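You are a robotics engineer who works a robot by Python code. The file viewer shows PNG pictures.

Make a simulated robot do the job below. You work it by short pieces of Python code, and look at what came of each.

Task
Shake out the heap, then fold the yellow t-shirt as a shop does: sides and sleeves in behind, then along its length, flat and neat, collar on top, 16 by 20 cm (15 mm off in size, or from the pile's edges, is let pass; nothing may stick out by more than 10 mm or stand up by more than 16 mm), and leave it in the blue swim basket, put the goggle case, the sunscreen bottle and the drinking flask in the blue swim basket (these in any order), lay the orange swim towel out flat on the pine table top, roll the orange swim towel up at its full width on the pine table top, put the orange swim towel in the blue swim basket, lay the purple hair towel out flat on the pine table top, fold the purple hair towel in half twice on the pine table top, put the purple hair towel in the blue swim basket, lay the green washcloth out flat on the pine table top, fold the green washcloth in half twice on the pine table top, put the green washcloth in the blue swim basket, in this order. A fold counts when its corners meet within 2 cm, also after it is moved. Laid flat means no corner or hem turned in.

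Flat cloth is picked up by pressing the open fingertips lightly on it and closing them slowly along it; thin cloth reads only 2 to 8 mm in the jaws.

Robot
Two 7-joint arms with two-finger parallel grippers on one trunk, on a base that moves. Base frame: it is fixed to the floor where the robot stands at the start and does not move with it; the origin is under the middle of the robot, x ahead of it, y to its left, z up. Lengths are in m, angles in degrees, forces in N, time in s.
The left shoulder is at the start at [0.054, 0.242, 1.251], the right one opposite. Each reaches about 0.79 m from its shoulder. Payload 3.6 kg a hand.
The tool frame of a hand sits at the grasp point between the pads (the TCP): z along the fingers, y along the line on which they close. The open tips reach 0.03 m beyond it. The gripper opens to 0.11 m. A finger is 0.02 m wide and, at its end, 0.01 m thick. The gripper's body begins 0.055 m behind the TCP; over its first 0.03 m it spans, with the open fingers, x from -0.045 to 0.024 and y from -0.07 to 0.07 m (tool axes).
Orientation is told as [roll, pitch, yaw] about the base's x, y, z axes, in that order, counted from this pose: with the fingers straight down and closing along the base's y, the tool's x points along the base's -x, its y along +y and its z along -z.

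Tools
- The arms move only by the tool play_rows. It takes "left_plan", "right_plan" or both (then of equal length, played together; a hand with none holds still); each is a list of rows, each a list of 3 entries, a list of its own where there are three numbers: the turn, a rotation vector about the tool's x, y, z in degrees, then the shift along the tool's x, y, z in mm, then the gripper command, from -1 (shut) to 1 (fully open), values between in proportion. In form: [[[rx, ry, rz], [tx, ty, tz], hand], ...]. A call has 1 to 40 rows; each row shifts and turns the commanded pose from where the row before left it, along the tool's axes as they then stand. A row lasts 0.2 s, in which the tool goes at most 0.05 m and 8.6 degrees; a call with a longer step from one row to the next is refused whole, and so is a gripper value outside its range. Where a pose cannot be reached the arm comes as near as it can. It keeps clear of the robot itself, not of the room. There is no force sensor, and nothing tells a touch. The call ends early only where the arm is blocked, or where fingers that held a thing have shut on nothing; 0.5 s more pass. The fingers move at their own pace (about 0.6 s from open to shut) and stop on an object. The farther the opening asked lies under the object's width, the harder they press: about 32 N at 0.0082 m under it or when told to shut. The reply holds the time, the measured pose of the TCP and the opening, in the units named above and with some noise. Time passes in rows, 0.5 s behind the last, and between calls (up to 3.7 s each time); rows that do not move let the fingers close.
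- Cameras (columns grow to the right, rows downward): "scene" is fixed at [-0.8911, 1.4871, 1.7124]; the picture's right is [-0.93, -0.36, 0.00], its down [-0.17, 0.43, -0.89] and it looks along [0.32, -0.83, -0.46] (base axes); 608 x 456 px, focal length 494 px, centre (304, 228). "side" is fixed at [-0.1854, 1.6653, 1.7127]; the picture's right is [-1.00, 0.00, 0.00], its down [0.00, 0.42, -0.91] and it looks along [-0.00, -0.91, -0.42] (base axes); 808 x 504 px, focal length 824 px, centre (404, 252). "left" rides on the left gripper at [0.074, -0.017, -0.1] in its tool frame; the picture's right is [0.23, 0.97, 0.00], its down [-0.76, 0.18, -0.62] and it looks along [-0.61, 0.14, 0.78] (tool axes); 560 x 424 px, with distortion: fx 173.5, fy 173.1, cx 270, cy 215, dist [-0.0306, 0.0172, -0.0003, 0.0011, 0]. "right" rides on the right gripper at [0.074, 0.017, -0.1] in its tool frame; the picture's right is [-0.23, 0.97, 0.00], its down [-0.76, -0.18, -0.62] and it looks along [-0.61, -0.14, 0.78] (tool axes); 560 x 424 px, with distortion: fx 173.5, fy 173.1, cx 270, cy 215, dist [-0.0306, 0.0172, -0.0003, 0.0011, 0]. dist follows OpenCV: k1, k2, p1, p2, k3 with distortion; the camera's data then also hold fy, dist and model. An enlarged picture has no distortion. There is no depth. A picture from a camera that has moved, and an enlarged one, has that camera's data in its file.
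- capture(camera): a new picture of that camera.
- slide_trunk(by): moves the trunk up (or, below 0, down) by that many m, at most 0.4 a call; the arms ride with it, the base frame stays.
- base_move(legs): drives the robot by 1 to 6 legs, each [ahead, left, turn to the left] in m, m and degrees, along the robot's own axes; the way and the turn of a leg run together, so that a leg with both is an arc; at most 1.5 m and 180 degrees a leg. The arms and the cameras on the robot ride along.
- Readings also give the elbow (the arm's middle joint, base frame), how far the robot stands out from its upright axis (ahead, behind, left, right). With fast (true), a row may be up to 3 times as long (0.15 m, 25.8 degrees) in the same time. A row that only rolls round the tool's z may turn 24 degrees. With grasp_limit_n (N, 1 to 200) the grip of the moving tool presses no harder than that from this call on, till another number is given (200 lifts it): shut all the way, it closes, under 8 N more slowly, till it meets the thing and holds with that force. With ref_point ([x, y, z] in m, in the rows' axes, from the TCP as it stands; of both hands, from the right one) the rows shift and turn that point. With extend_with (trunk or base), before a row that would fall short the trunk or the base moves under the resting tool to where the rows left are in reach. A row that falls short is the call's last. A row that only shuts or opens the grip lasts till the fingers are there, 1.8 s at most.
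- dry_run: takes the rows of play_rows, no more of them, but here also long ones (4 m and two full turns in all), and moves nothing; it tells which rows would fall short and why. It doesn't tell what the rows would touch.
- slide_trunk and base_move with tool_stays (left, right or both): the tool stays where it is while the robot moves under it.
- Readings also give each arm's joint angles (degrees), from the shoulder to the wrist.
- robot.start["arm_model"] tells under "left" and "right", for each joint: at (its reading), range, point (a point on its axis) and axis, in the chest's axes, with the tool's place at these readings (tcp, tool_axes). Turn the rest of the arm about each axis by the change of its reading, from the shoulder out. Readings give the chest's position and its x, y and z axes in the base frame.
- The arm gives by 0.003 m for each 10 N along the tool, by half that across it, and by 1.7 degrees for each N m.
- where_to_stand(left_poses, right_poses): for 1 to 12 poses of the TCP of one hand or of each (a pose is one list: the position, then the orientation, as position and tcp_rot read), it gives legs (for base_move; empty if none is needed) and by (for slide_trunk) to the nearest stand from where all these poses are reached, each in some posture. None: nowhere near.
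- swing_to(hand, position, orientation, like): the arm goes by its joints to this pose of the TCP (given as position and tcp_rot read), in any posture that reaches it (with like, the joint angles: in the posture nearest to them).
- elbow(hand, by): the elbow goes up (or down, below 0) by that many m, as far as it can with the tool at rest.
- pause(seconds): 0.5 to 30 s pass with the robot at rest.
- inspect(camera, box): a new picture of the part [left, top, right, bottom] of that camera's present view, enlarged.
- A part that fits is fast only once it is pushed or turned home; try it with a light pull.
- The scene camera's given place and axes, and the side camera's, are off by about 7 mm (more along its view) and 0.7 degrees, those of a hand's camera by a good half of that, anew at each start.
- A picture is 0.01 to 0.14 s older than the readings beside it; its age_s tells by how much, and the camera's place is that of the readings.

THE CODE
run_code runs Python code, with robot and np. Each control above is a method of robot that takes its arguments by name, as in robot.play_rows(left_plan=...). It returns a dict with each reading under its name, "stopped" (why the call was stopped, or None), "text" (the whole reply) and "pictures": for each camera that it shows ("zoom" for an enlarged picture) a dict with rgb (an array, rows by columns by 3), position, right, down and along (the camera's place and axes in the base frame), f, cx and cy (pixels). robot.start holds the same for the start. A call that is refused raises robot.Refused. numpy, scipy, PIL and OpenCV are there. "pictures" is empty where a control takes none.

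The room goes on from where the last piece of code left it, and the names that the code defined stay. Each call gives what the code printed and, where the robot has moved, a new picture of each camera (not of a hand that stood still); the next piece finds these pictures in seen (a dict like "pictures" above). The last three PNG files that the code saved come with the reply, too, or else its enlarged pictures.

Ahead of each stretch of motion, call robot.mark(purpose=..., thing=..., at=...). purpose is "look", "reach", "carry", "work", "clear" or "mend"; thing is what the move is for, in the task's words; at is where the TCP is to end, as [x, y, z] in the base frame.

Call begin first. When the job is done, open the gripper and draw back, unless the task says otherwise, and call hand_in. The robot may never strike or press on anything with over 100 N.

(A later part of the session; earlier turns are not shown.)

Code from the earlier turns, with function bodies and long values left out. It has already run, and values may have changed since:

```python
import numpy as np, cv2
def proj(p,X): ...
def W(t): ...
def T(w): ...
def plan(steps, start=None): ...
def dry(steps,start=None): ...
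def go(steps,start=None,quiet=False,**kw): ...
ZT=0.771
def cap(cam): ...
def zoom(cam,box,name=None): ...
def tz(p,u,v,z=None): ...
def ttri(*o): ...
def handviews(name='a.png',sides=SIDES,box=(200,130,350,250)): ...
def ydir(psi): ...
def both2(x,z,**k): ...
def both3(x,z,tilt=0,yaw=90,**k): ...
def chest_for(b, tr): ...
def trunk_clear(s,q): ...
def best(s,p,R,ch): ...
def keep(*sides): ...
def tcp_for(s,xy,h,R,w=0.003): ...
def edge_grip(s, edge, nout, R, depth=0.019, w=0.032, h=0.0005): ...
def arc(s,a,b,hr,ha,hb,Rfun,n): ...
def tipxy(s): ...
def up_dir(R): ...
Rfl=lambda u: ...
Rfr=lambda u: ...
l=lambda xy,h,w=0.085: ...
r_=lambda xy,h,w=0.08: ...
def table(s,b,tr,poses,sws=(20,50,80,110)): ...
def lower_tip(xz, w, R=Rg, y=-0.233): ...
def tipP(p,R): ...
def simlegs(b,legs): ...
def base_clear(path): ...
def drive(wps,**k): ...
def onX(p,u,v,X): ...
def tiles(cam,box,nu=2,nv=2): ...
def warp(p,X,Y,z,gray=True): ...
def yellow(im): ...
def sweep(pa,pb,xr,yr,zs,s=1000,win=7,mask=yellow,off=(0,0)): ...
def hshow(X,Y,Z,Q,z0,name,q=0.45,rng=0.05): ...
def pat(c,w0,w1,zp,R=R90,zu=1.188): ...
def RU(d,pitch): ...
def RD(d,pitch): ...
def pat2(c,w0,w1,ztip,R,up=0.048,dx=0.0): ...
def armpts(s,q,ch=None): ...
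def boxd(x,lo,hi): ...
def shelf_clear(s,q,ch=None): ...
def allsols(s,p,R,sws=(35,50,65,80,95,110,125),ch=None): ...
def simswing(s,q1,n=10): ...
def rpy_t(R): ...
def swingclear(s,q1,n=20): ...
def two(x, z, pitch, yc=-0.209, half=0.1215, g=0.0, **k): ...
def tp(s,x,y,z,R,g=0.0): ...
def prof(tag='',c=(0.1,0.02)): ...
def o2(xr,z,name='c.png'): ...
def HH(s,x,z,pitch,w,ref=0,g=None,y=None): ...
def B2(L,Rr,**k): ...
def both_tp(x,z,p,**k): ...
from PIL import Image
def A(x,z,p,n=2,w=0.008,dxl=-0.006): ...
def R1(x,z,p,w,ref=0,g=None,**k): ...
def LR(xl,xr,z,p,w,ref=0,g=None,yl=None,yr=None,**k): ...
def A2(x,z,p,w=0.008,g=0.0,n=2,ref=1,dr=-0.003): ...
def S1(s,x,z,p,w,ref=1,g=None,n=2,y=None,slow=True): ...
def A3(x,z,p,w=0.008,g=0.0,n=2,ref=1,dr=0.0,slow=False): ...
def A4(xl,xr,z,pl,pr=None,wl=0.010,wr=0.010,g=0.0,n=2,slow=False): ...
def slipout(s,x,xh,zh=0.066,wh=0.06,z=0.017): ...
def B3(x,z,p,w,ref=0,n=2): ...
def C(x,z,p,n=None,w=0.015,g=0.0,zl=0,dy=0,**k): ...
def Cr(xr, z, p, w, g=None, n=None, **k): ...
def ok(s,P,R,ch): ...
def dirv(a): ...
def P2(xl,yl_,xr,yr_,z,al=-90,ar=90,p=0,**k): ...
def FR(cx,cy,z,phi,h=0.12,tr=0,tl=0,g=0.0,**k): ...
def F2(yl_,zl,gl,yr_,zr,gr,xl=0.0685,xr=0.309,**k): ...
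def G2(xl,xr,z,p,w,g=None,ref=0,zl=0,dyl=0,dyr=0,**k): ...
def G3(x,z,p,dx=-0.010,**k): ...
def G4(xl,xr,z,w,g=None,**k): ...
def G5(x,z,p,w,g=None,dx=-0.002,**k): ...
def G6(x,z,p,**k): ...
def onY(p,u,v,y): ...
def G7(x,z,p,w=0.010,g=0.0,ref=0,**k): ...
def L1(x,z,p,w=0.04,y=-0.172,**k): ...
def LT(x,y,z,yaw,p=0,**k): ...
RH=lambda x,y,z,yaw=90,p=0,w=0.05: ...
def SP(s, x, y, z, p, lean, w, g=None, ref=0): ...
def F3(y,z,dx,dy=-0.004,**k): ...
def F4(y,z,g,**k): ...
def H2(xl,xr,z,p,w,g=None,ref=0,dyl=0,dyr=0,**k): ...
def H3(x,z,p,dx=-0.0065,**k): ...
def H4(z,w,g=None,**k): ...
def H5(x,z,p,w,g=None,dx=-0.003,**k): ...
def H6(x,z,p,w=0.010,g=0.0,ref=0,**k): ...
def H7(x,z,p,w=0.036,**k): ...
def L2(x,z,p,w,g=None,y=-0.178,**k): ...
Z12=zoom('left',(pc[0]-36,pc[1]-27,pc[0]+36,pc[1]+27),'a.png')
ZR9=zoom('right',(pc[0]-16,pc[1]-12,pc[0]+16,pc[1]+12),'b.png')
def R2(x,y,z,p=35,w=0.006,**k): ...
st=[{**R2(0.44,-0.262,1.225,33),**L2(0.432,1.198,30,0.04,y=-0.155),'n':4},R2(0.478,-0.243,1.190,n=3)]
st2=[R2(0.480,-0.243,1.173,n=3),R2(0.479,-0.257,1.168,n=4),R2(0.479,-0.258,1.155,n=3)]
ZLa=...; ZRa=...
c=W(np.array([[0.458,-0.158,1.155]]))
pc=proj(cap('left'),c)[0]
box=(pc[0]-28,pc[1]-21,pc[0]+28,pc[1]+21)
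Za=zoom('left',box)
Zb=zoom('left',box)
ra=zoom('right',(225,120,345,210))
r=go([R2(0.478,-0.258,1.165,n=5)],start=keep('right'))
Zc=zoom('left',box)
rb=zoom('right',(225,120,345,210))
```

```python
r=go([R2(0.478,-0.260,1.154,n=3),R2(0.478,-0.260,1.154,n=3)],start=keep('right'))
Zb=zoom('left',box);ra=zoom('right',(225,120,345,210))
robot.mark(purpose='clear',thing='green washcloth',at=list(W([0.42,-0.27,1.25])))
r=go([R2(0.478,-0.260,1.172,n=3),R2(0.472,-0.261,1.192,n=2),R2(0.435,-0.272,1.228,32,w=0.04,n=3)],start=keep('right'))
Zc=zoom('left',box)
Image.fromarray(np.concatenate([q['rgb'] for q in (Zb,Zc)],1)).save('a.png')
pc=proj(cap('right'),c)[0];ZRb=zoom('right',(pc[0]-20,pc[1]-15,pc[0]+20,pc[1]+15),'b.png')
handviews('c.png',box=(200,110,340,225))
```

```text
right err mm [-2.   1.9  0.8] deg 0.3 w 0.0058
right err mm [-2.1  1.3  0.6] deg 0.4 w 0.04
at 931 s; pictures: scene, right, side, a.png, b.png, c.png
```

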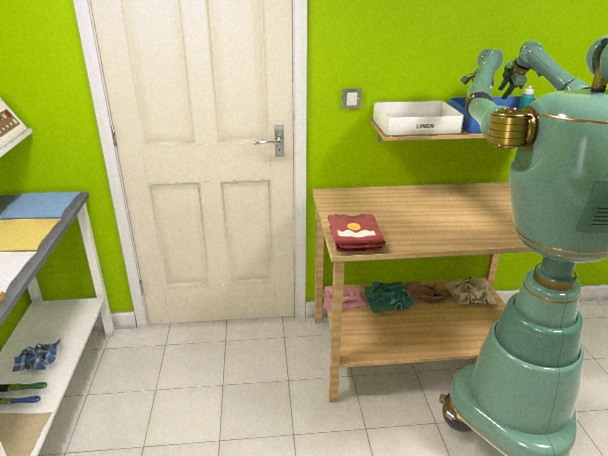

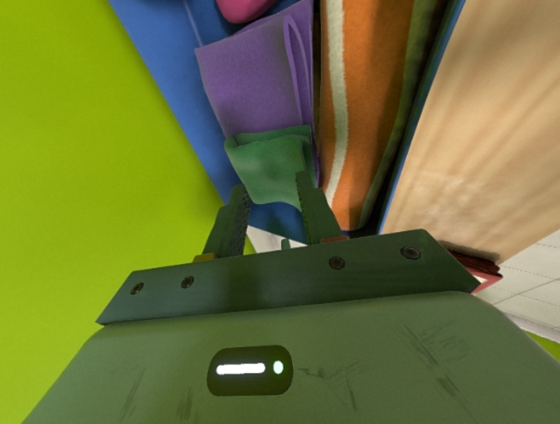

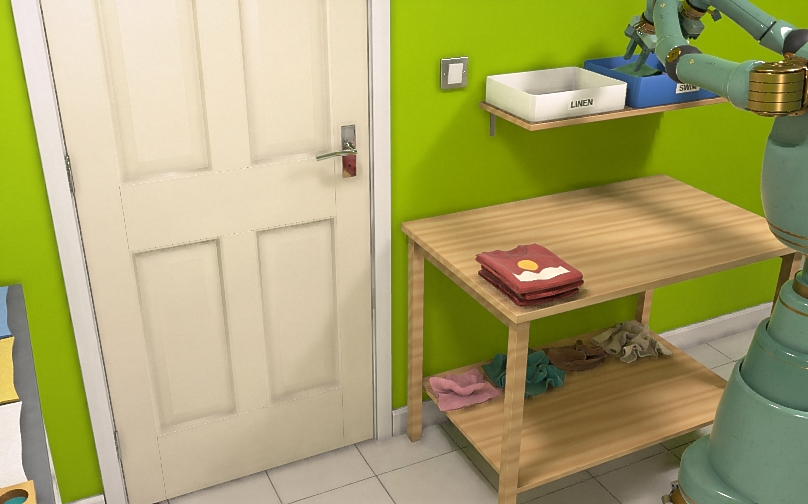

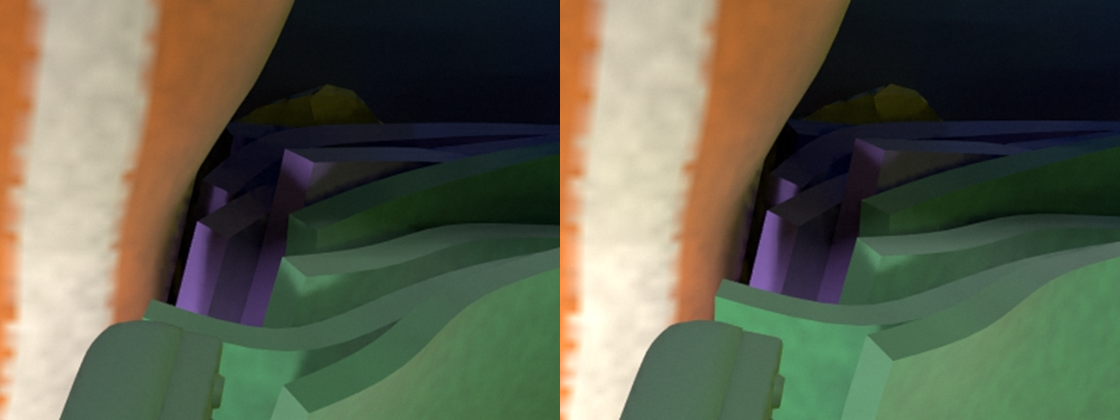

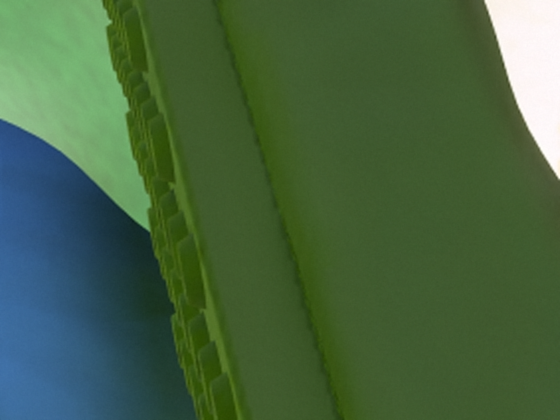

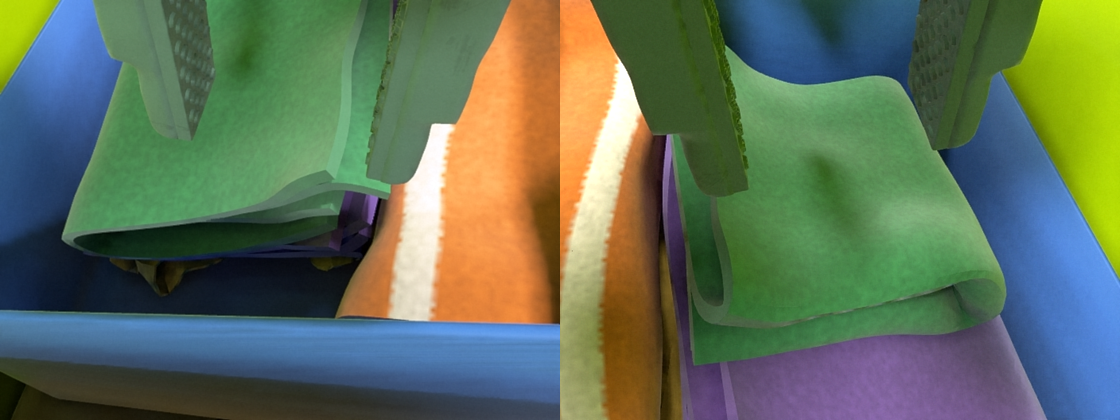

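```python
st=[dict(left=SP('left',0.385,-0.14,1.235-ZT,28,4,0.05),right=SP('right',0.37,-0.29,1.25-ZT,28,5,0.05),n=3)]
r=go(st,start=keep())
c=W(np.array([[0.456,-0.162,1.154]]))
pc=proj(cap('left'),c)[0];Zd=zoom('left',(pc[0]-20,pc[1]-15,pc[0]+20,pc[1]+15),'a.png')
pc=proj(cap('right'),c)[0];ZRc=zoom('right',(pc[0]-16,pc[1]-12,pc[0]+16,pc[1]+12),'b.png')
Image.fromarray(Zc['rgb']).save('c.png')
```

```text
left err mm [-0.4  0.5  0.1] deg 0.2 w 0.0497
right err mm [-0.7  2.4  0.2] deg 0.3 w 0.05
at 933 s; pictures: scene, right, left, side, a.png, b.png, c.png
```

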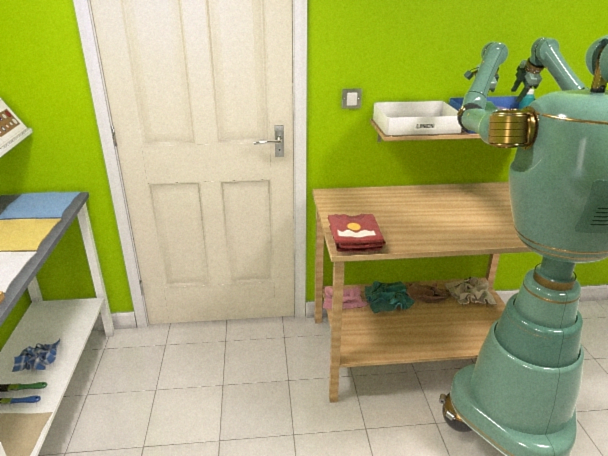

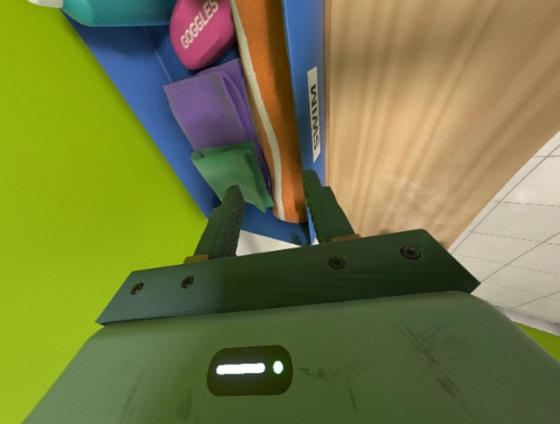

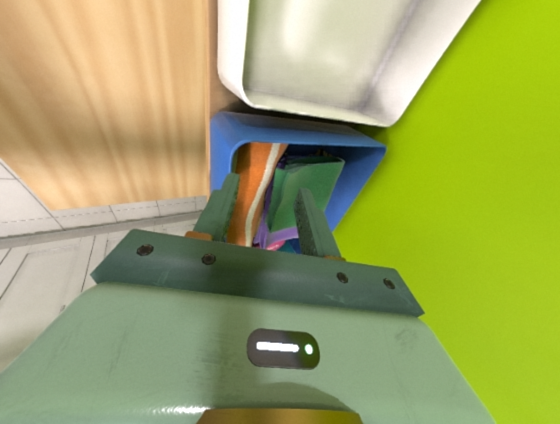

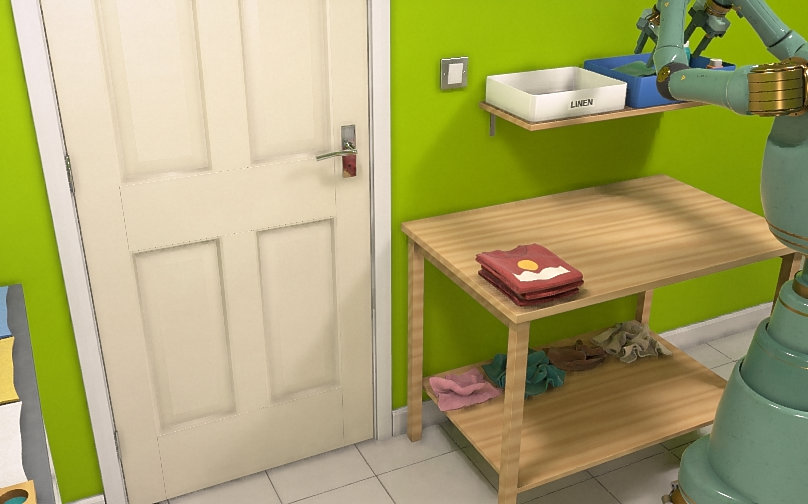

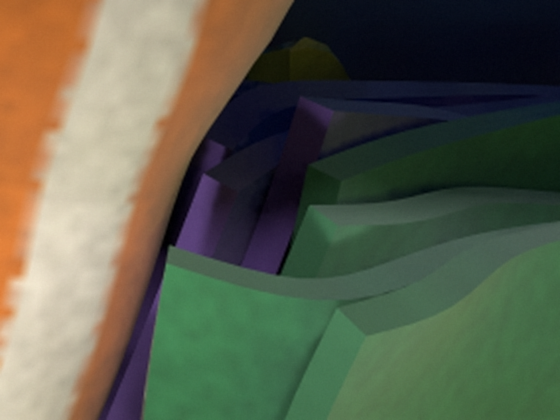

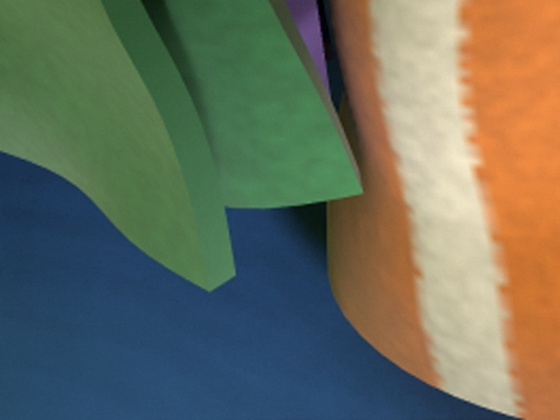

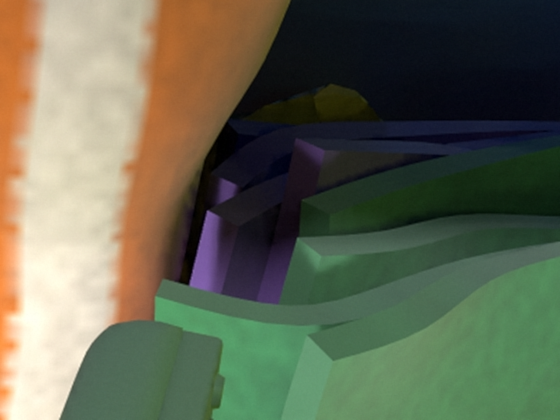

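```python
G={'4low':[(Zc,311,335),(Zd,340,310),(ZRc,235,274)],'4top':[(Zc,331,360),(Zd,364,335),(ZRc,210,291)],'3top':[(Zc,156,295),(Zd,168,262),(ZRc,362,193)],'3low':[(Zc,161,279),(Zd,170,246)],'2low':[(Zc,300,238),(Zd,311,205)],'2top':[(Zc,322,256),(Zd,333,224)],'1low':[(Zc,302,198),(Zd,310,165)],'1top':[(Zc,324,214),(Zd,333,179)],
   'p4low':[(Zc,296,139),(Zd,301,96)],'p3low':[(Zc,207,210),(Zd,204,173)],'p2low':[(Zc,213,174),(Zd,210,139)]}
Q={}
for k,o in G.items():
    X,e=ttri(*o);Q[k]=ttri(*o[:2])[0];print(k,X.round(4),e,' left only',Q[k].round(4))
M={k:(Q[k+'low']+Q[k+'top'])/2 for k in '1234'}
for a in M:
    for b in M:
        if a<b: print('  ',a,b,'3D',round(np.linalg.norm(M[a]-M[b]),4),'across',round(np.linalg.norm((M[a]-M[b])[:2]),4))
print('purple l1 ray',[tz(Zc,230,123,zz).round(4) for zz in (1.115,1.12,1.125)])
```

```text
4low [ 0.4549 -0.1645  1.1681] [0.0005, 0.0003, 0.0005]  left only [ 0.4568 -0.166   1.1661]
4top [ 0.4558 -0.1652  1.172 ] [0.0003, 0.0001, 0.0002]  left only [ 0.4571 -0.1663  1.1705]
3top [ 0.4435 -0.1673  1.1538] [0.0003, 0.0001, 0.0003]  left only [ 0.4445 -0.1682  1.1524]
3low [ 0.4463 -0.1681  1.1495] [0.0001, 0.0001]  left only [ 0.4463 -0.1681  1.1495]
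2low [ 0.4639 -0.165   1.1478] [0.0, 0.0]  left only [ 0.4639 -0.165   1.1478]
2top [ 0.4662 -0.1663  1.1496] [0.0001, 0.0001]  left only [ 0.4662 -0.1663  1.1496]
1low [ 0.4666 -0.1633  1.1421] [0.0002, 0.0002]  left only [ 0.4666 -0.1633  1.1421]
1top [ 0.4686 -0.1641  1.1442] [0.0, 0.0]  left only [ 0.4686 -0.1641  1.1442]
p4low [ 0.4688 -0.1596  1.1344] [0.0, 0.0]  left only [ 0.4688 -0.1596  1.1344]
p3low [ 0.457  -0.1669  1.1371] [0.0001, 0.0001]  left only [ 0.457  -0.1669  1.1371]
p2low [ 0.459  -0.1646  1.1336] [0.0003, 0.0003]  left only [ 0.459  -0.1646  1.1336]
   1 2 3D 0.0064 across 0.0032
   1 3 3D 0.024 across 0.0227
   1 4 3D 0.0274 across 0.011
   2 3 3D 0.02 across 0.0198
   2 4 3D 0.0212 across 0.0082
   3 4 3D 0.0209 across 0.0117
purple l1 ray [array([ 0.4698, -0.1673,  1.115 ]), array([ 0.4672, -0.1647,  1.12  ]), array([ 0.4647, -0.1622,  1.125 ])]
at 933 s; pictures: none, as the robot has not moved
```

```python
robot.mark(purpose='mend',thing='green washcloth',at=list(W([0.46,-0.187,1.195])))
ce=W(np.array([[0.448,-0.185,1.156]]))
pc=proj(cap('left'),ce)[0];E1=zoom('left',(pc[0]-28,pc[1]-21,pc[0]+28,pc[1]+21))
st=[L2(0.420,1.195,30,0.044,y=-0.175,n=3),L2(0.434,1.168,32,0.044,y=-0.187,n=3)]
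st2=[L2(0.4455,1.149,32,0.044,y=-0.187,n=3),L2(0.452,1.156,33,0.044,y=-0.187,n=2),L2(0.463,1.160,34,0.044,y=-0.185,n=3)]
r=dry(st+st2,start=keep('left'))
if 'every row' in r['text']:
    r=go(st,start=keep('left'))
    pc=proj(cap('left'),ce)[0];E2=zoom('left',(pc[0]-44,pc[1]-33,pc[0]+44,pc[1]+33))
    ims=[]
    for q in (E1,E2):
        im=q['rgb'].copy()
        for P_,col in (((0.4455,-0.177,1.149),(255,0,0)),((0.4455,-0.197,1.149),(255,0,0)),((0.447,-0.177,1.155),(0,0,255)),((0.447,-0.197,1.155),(0,0,255))):
            u,v=proj(q,W(np.array([P_])))[0];cv2.drawMarker(im,(int(u),int(v)),col,cv2.MARKER_CROSS,10,1)
        ims.append(im)
    Image.fromarray(np.concatenate(ims,1)).save('a.png')
```

```text
dry(14 rows): every row is in reach
left err mm [-1.2  0.2  0.5] deg 0.1 w 0.0439
at 934 s; pictures: scene, left, side, a.png
```

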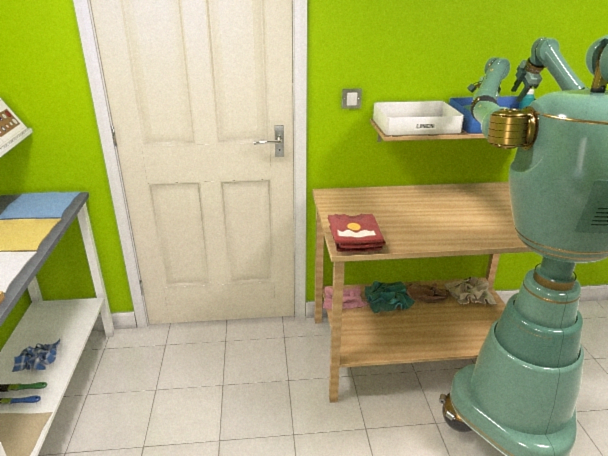

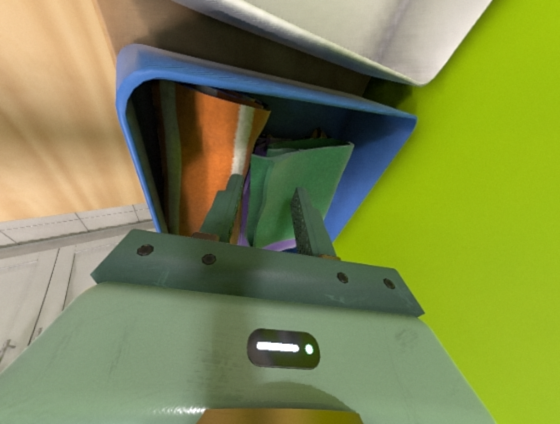

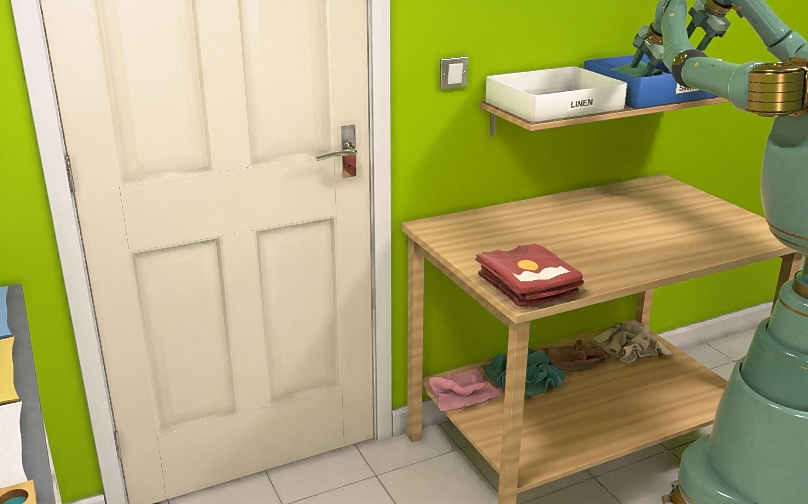

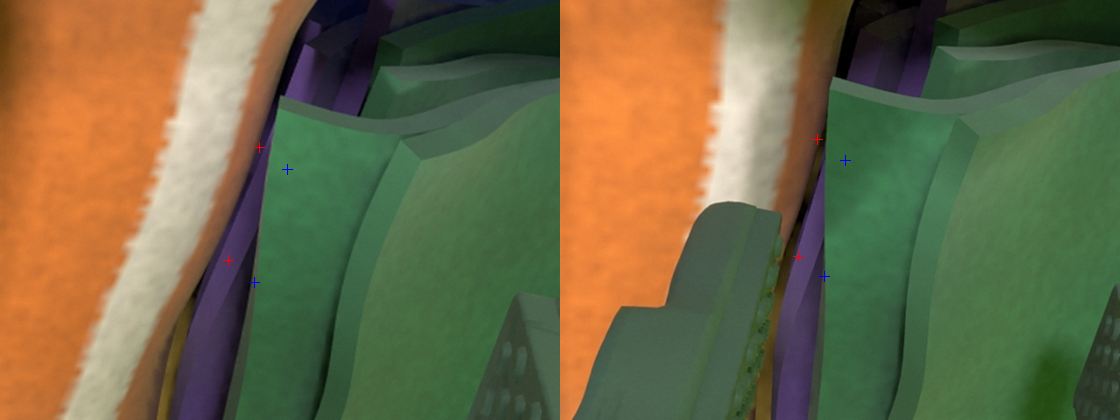

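```python
st2=[L2(0.4435,1.150,32,0.044,y=-0.187,n=3),L2(0.449,1.1495,32,0.044,y=-0.187,n=2),L2(0.453,1.156,33,0.044,y=-0.187,n=2),L2(0.464,1.160,34,0.044,y=-0.185,n=4)]
r=go(st2,start=keep('left'))
c=W(np.array([[0.462,-0.162,1.156]]))
pc=proj(cap('left'),c)[0];Ze=zoom('left',(pc[0]-40,pc[1]-24,pc[0]+40,pc[1]+36),'a.png')
pc=proj(cap('right'),c)[0];ZRe=zoom('right',(pc[0]-20,pc[1]-17,pc[0]+20,pc[1]+13),'b.png')
```

```text
left err mm [-1.5  0.4  0.8] deg 0.2 w 0.0439
at 937 s; pictures: scene, left, side, a.png, b.png
```

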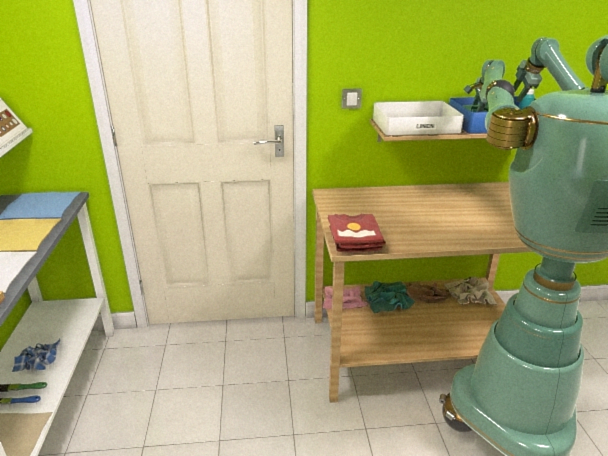

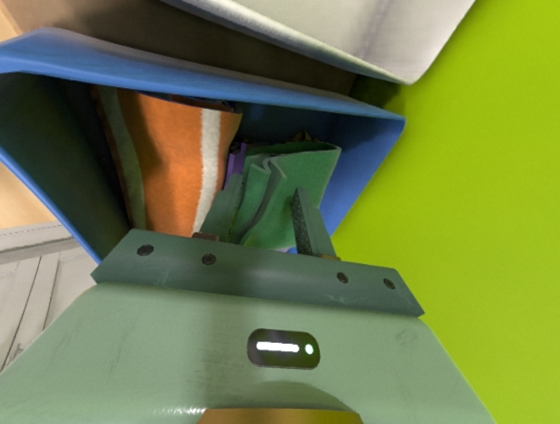

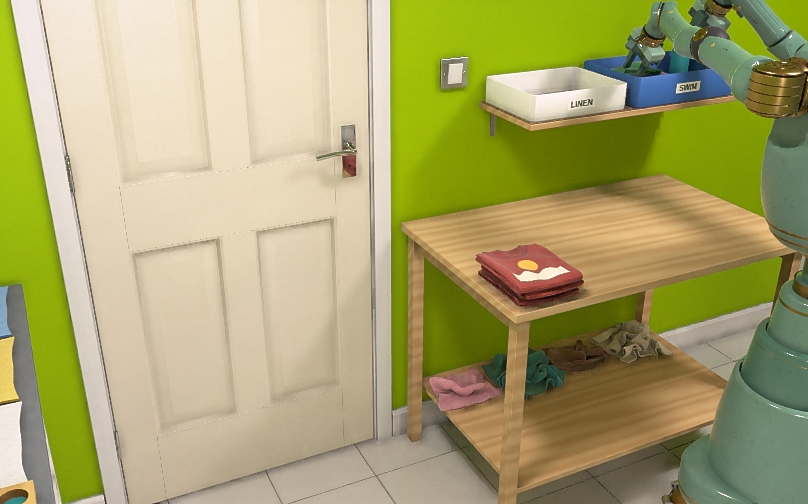

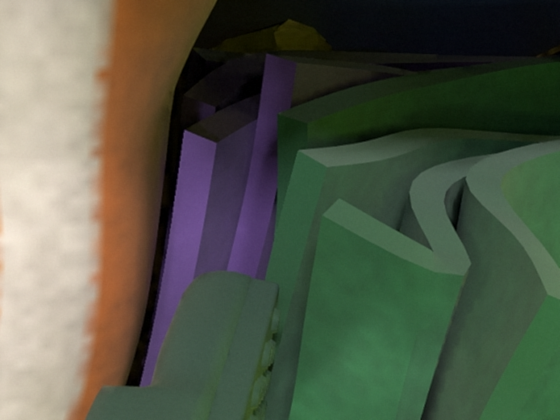

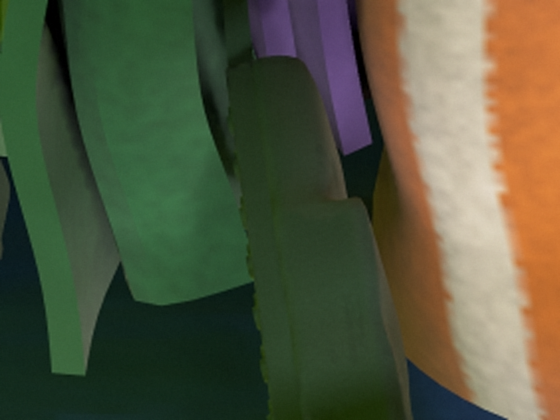

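```python
r=go([L2(0.452,1.159,33,0.044,y=-0.185,n=3),L2(0.438,1.166,32,0.044,y=-0.184,n=3),L2(0.428,1.19,30,0.044,y=-0.175,n=2)],start=keep('left'))
c=W(np.array([[0.458,-0.162,1.154]]))
pc=proj(cap('left'),c)[0];Zf=zoom('left',(pc[0]-28,pc[1]-21,pc[0]+28,pc[1]+21),'a.png')
pc=proj(cap('right'),c)[0];ZRf=zoom('right',(pc[0]-16,pc[1]-12,pc[0]+16,pc[1]+12),'b.png')
handviews('c.png',box=(200,110,340,225))
```

```text
left err mm [-0.9  0.6  0.6] deg 0.1 w 0.0439
at 939 s; pictures: scene, left, side, a.png, b.png, c.png
```

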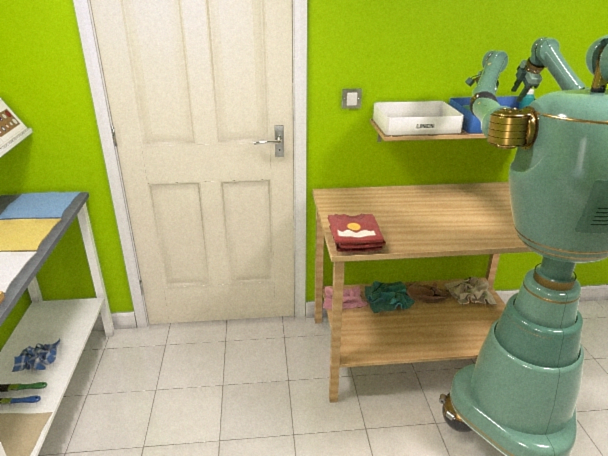

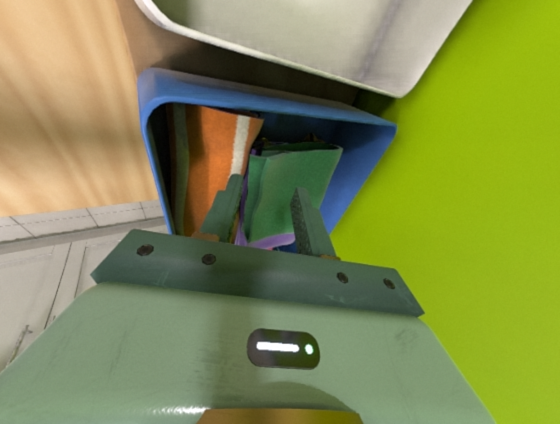

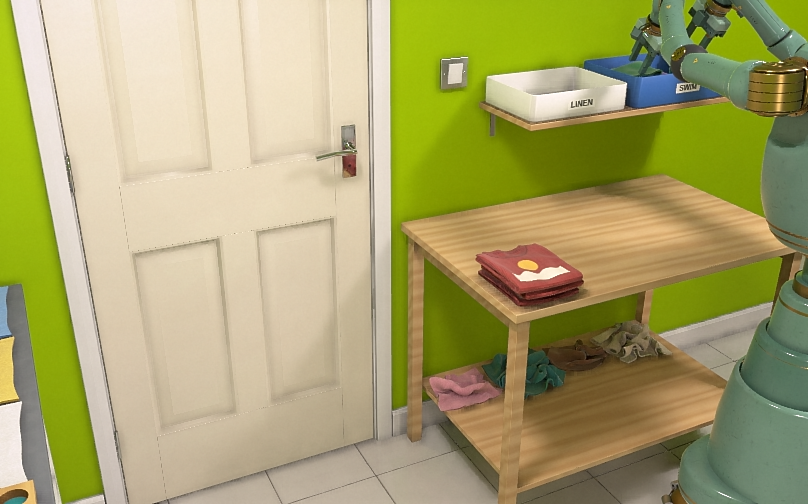

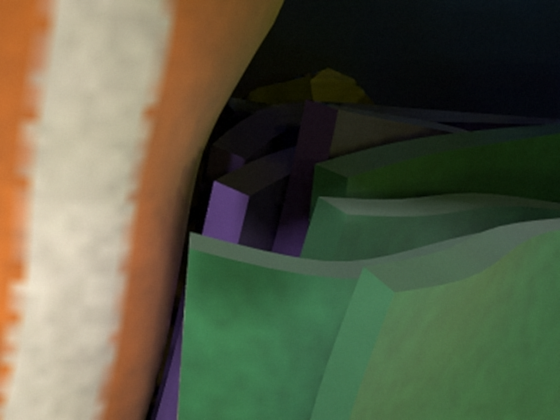

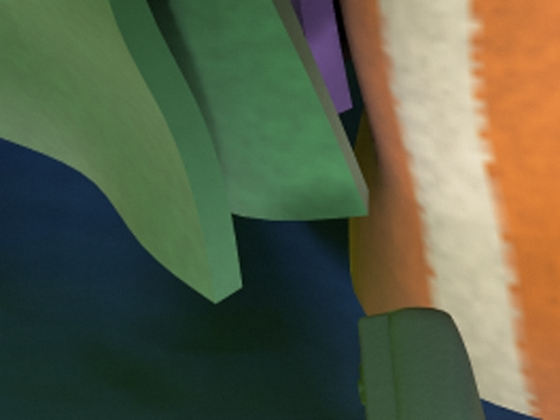

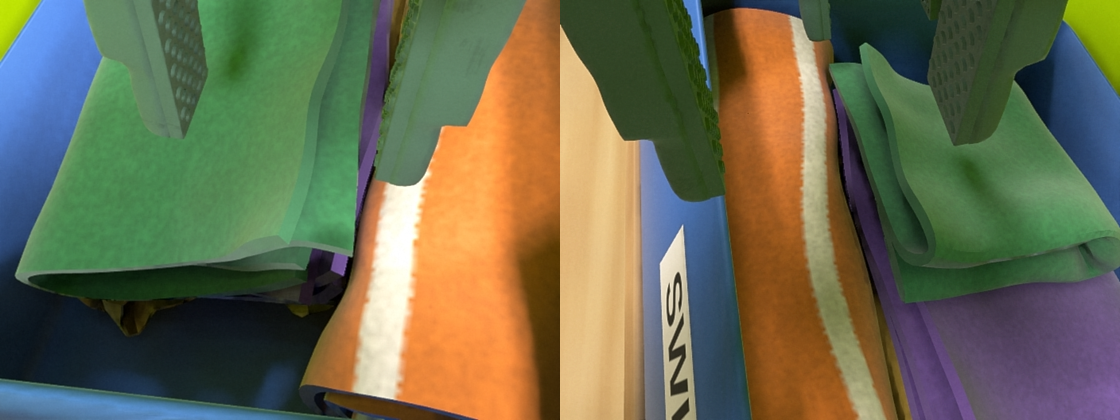

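```python
import inspect as _i
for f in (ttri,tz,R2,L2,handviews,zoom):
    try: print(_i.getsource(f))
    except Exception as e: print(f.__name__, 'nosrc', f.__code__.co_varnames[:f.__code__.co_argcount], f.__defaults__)
print('l3 top', ttri((Zf,189,247),(ZRf,367,215)))
print('l4 low', ttri((Zf,365,268),(ZRf,242,287)))
print('l4 top', ttri((Zf,393,292),(ZRf,216,303)))
print('l3 low', tz(Zf,190,232,1.151))
print('l2', tz(Zf,319,197,1.148))
print('l1', tz(Zf,314,166,1.142))
handviews('hv')
```

```text
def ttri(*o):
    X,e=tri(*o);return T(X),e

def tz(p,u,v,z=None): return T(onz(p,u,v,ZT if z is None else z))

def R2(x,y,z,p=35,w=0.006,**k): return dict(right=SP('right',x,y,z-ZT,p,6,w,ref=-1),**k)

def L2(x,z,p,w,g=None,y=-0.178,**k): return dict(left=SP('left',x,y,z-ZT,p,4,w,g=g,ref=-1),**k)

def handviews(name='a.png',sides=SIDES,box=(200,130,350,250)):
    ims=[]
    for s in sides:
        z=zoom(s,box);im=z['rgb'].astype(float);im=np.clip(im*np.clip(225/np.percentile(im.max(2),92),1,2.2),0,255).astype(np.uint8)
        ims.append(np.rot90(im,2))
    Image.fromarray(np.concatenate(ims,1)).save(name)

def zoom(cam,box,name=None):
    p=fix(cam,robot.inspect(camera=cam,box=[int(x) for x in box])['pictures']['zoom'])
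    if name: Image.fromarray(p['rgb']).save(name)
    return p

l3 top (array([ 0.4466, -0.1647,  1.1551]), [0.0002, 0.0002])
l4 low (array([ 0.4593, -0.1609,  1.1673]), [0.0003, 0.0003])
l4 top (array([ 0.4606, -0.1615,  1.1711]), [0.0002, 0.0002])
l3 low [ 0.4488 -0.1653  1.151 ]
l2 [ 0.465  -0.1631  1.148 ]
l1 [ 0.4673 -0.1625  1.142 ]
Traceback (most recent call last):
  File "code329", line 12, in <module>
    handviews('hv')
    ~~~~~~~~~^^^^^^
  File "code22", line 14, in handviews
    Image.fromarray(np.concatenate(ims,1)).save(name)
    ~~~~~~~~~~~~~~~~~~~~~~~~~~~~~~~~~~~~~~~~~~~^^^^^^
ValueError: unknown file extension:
at 939 s; pictures: 2893_zoom.png, 2894_zoom.png
```

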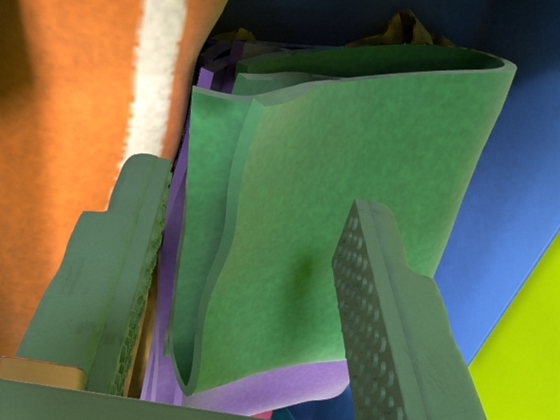

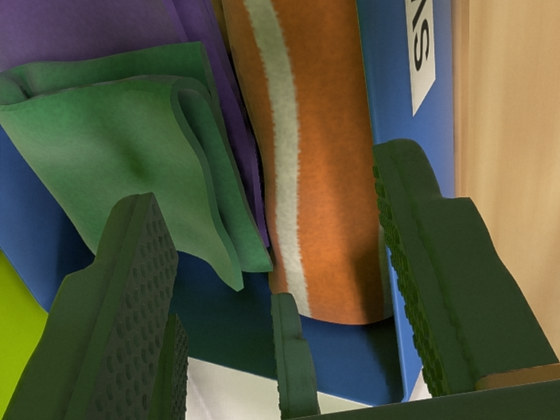

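```python
ZL=zoom('left',(180,110,370,254),'zl.png')
ZR=zoom('right',(180,90,400,256),'zr.png')
print(T(np.array(ZL['position'])),T(np.array(ZR['position'])))
for st in ([L2(0.470,1.195,37,0.015,y=-0.19,slow=True),L2(0.492,1.18,40,0.006,y=-0.2,slow=True),L2(0.492,1.165,40,0.006,y=-0.2),L2(0.507,1.165,42,0.006,y=-0.2)],):
    r=dry(st,keep('left')); print(r['text'][:600])
```

```text
[ 0.3691 -0.0895  1.3004] [ 0.3002 -0.3689  1.3498]
dry(4 rows): left hand would fall short: row 4 (row 4: the arm is stretched; short by 0.011 m and 1.0 degrees; the last pose is in reach with the trunk moved by -0.05 m; with extend_with the robot looks for a place from which the rows are in reach)
left hand would fall short: row 4 (row 4: the arm is stretched; short by 0.011 m and 1.0 degrees; the last pose is in reach with the trunk moved by -0.05 m; with extend_with the robot looks for a place from which the rows are in reach)
at 939 s; pictures: scene, side, zl.png, zr.png
```

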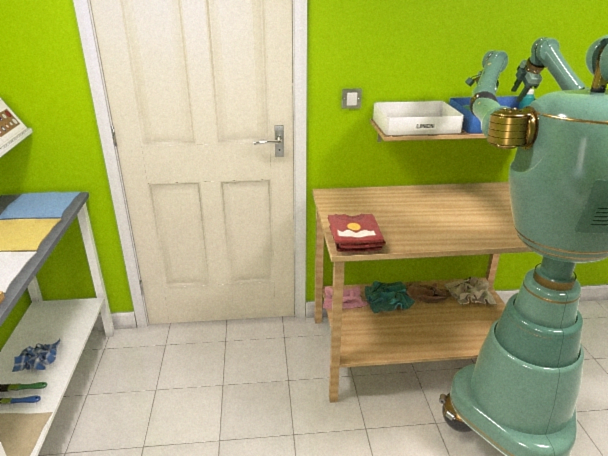

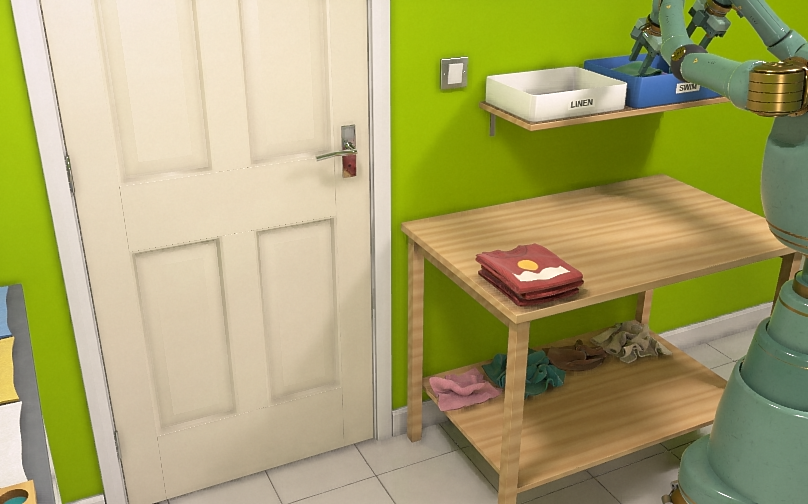

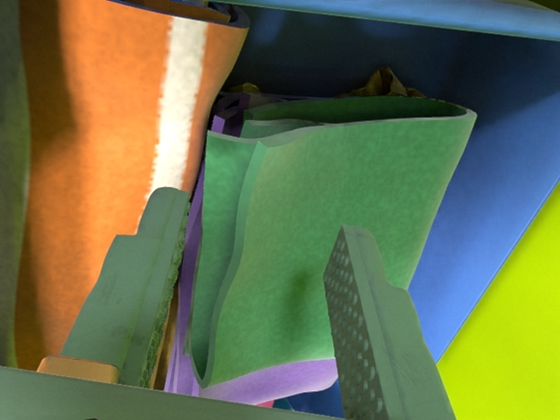

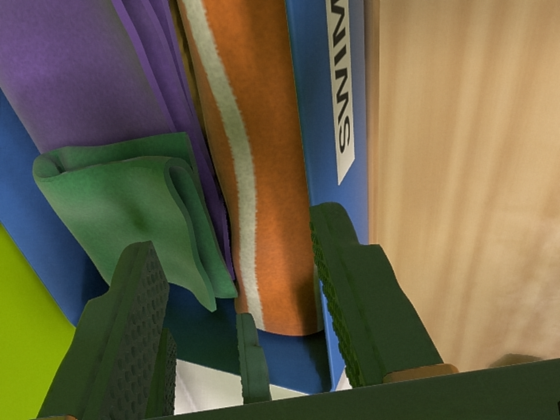

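```python
for uv in [(262,143),(290,135),(320,127),(360,122),(420,119),(470,117)]:
    print(uv,onY(ZL,*uv,-0.161).round(4))
print('dimple',ttri((ZL,302,285),(ZR,137,218)))
print('l4 fold end',ttri((ZL,210,384),(ZR,172,166)))
for x0,p0,x1,p1 in [(0.486,42,0.500,45),(0.486,43,0.500,47)]:
    st=[L2(0.465,1.198,37,0.015,y=-0.188,slow=True),L2(x0,1.18,p0,0.006,y=-0.195,slow=True),L2(x0,1.162,p0,0.006,y=-0.195),L2(x1,1.162,p1,0.006,y=-0.195)]
    r=robot.dry_run(left_plan=plan(st,keep('left'))[0]['left']);print(r['text'][:300])
```

```text
(262, 143) [ 0.46  -0.161  1.169]
(290, 135) [ 0.4743 -0.161   1.164 ]
(320, 127) [ 0.4914 -0.161   1.1584]
(360, 122) [ 0.514  -0.161   1.1548]
(420, 119) [ 0.5507 -0.161   1.1525]
(470, 117) [ 0.5865 -0.161   1.1508]
dimple (array([ 0.5013, -0.2354,  1.1666]), [0.0012, 0.0012])
l4 fold end (array([ 0.4524, -0.2774,  1.1768]), [0.0038, 0.0038])
every row is in reach
every row is in reach
at 939 s; pictures: scene, side
```

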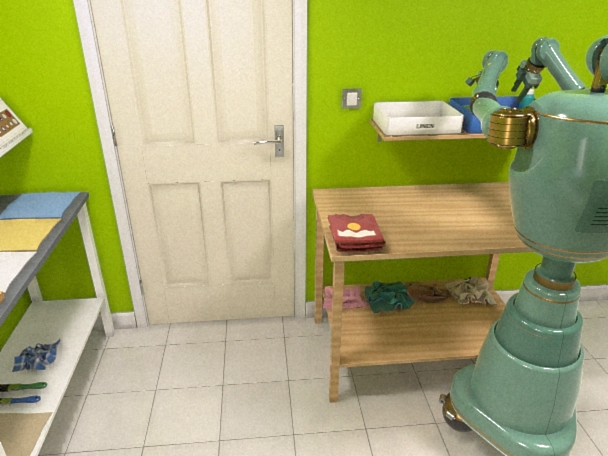

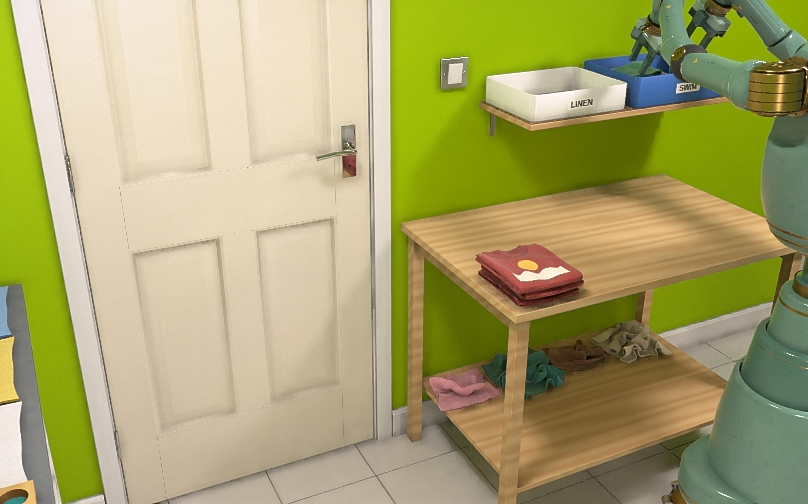

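```python
robot.mark(purpose='mend',thing='green washcloth',at=[float(v) for v in W(np.array([0.478,-0.195,1.187]))])
st=[L2(0.465,1.198,37,0.015,y=-0.188,slow=True,n=3),L2(0.486,1.181,42,0.006,y=-0.195,slow=True,n=3),L2(0.486,1.164,42,0.006,y=-0.195,n=3),L2(0.499,1.164,45,0.006,y=-0.195,n=5)]
r=go(st,start=keep('left'))
print(r.get('stopped'))
Zg=zoom('left',(180,110,370,254),'zl.png')
ZRg=zoom('right',(200,130,350,244),'zr.png')
```

```text
left err mm [-0.7  0.7  0.5] deg 0.3 w 0.0054
None
at 942 s; pictures: scene, left, side, zl.png, zr.png
```

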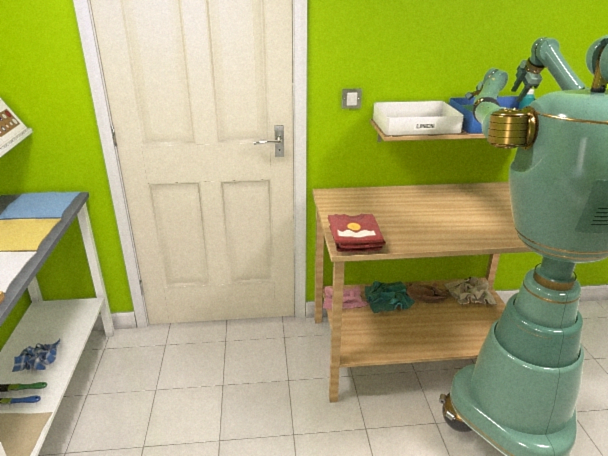

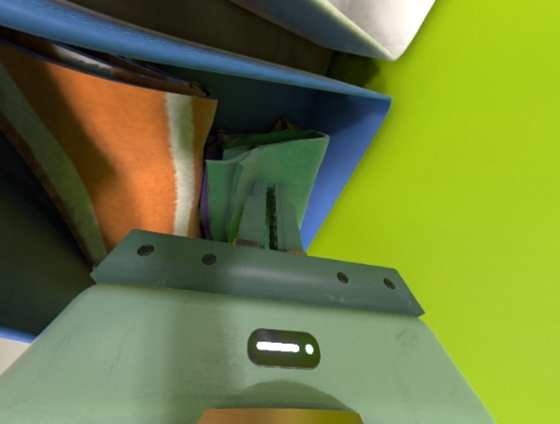

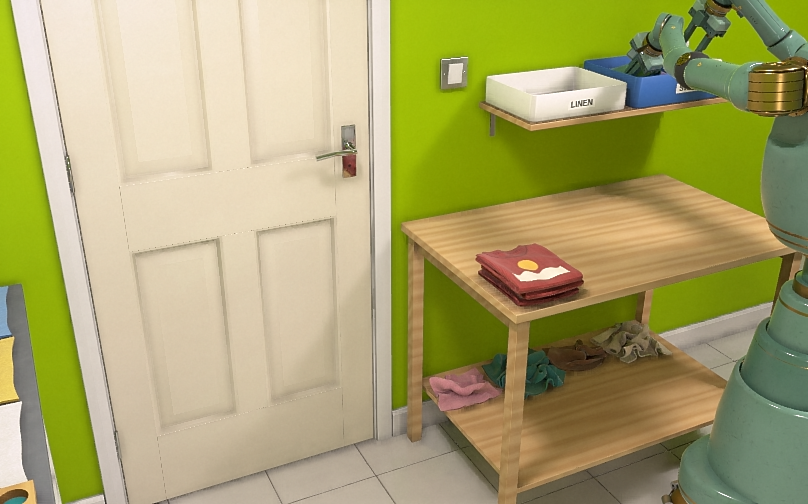

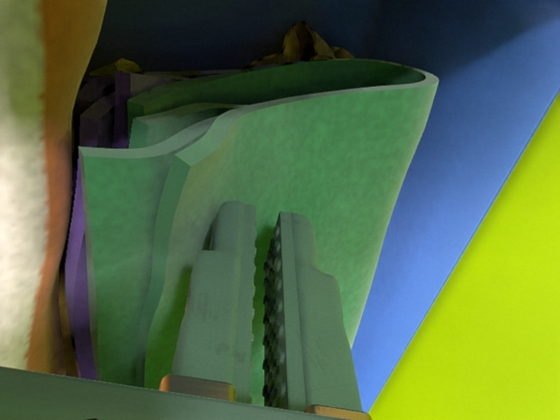

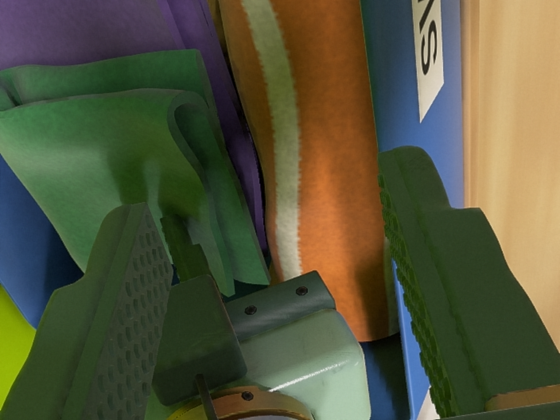

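```python
Zh=zoom('left',(195,120,270,177),'zl.png')
ZRh=zoom('right',(245,185,295,223),'zr.png')
print('l3 top',ttri((Zg,80,156),(ZRg,268,283)),'l3 low',tz(Zg,79,148,1.151))
print('l4 top',ttri((Zg,191,167),(ZRg,231,296)), tz(Zg,191,167,1.169))
print('l2',tz(Zg,131,116,1.148),'l1',tz(Zg,129,96,1.142))
```

```text
l3 top (array([ 0.4491, -0.1646,  1.154 ]), [0.0003, 0.0003]) l3 low [ 0.4501 -0.1644  1.151 ]
l4 top (array([ 0.4661, -0.1633,  1.1669]), [0.0011, 0.0011]) [ 0.4658 -0.1624  1.169 ]
l2 [ 0.4646 -0.1606  1.148 ] l1 [ 0.4679 -0.159   1.142 ]
at 942 s; pictures: zl.png, zr.png
```

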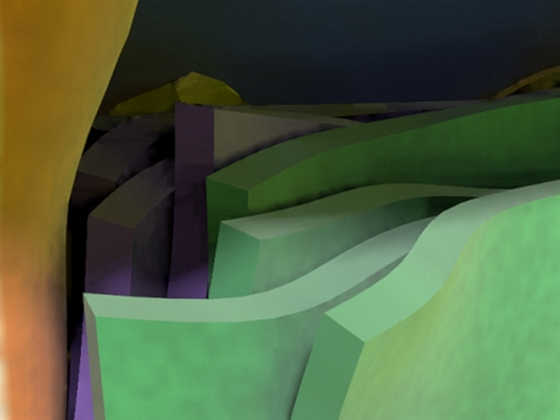

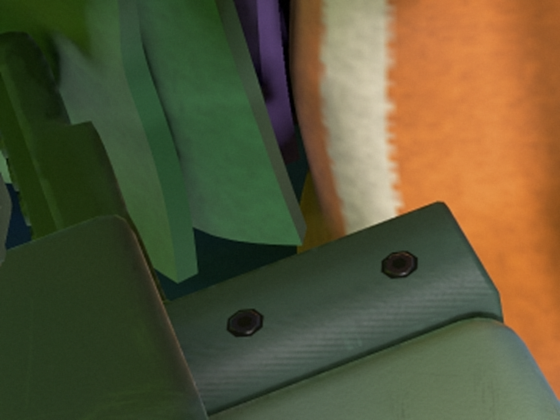

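```python
print('l1 low',ttri((Zf,314,166),(Zh,207,179)))
print('l2 low',ttri((Zf,319,197),(Zh,221,222)))
print('l3 top',ttri((Zh,96,316),(ZRh,299,245)),'low',ttri((Zh,84,293),(ZRh,305,236)))
print('l4 top',ttri((Zh,363,343),(ZRh,178,284)),'low',ttri((Zh,326,313),(ZRh,197,272)))
for z in (1.142,1.144,1.146,1.148): print(z,'l1 mid',tz(Zh,227,185,z).round(4),'l2 mid',tz(Zh,241,231,z+0.005).round(4))
print(T(np.array(Zh['position'])),T(np.array(Zf['position'])))
print('fold end now',tz(ZRg,183,92,1.175),'before',tz(ZR,172,160,1.175))
```

```text
l1 low (array([ 0.4826, -0.1726,  1.1186]), [0.001, 0.001])
l2 low (array([ 0.476 , -0.1707,  1.1315]), [0.0007, 0.0007])
l3 top (array([ 0.4491, -0.1641,  1.1546]), [0.0, 0.0]) low (array([ 0.4496, -0.1635,  1.1518]), [0.0001, 0.0001])
l4 top (array([ 0.4665, -0.1632,  1.1674]), [0.0002, 0.0002]) low (array([ 0.4654, -0.1623,  1.1632]), [0.0004, 0.0004])
1.142 l1 mid [ 0.4698 -0.1609  1.142 ] l2 mid [ 0.4682 -0.1629  1.147 ]
1.144 l1 mid [ 0.4685 -0.1599  1.144 ] l2 mid [ 0.4667 -0.1618  1.149 ]
1.146 l1 mid [ 0.4671 -0.1588  1.146 ] l2 mid [ 0.4653 -0.1607  1.151 ]
1.148 l1 mid [ 0.4657 -0.1578  1.148 ] l2 mid [ 0.4639 -0.1595  1.153 ]
[ 0.4005 -0.1091  1.2424] [ 0.3691 -0.0895  1.3004]
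fold end now [ 0.4459 -0.278   1.175 ] before [ 0.4476 -0.2809  1.175 ]
at 942 s; pictures: none, as the robot has not moved
```

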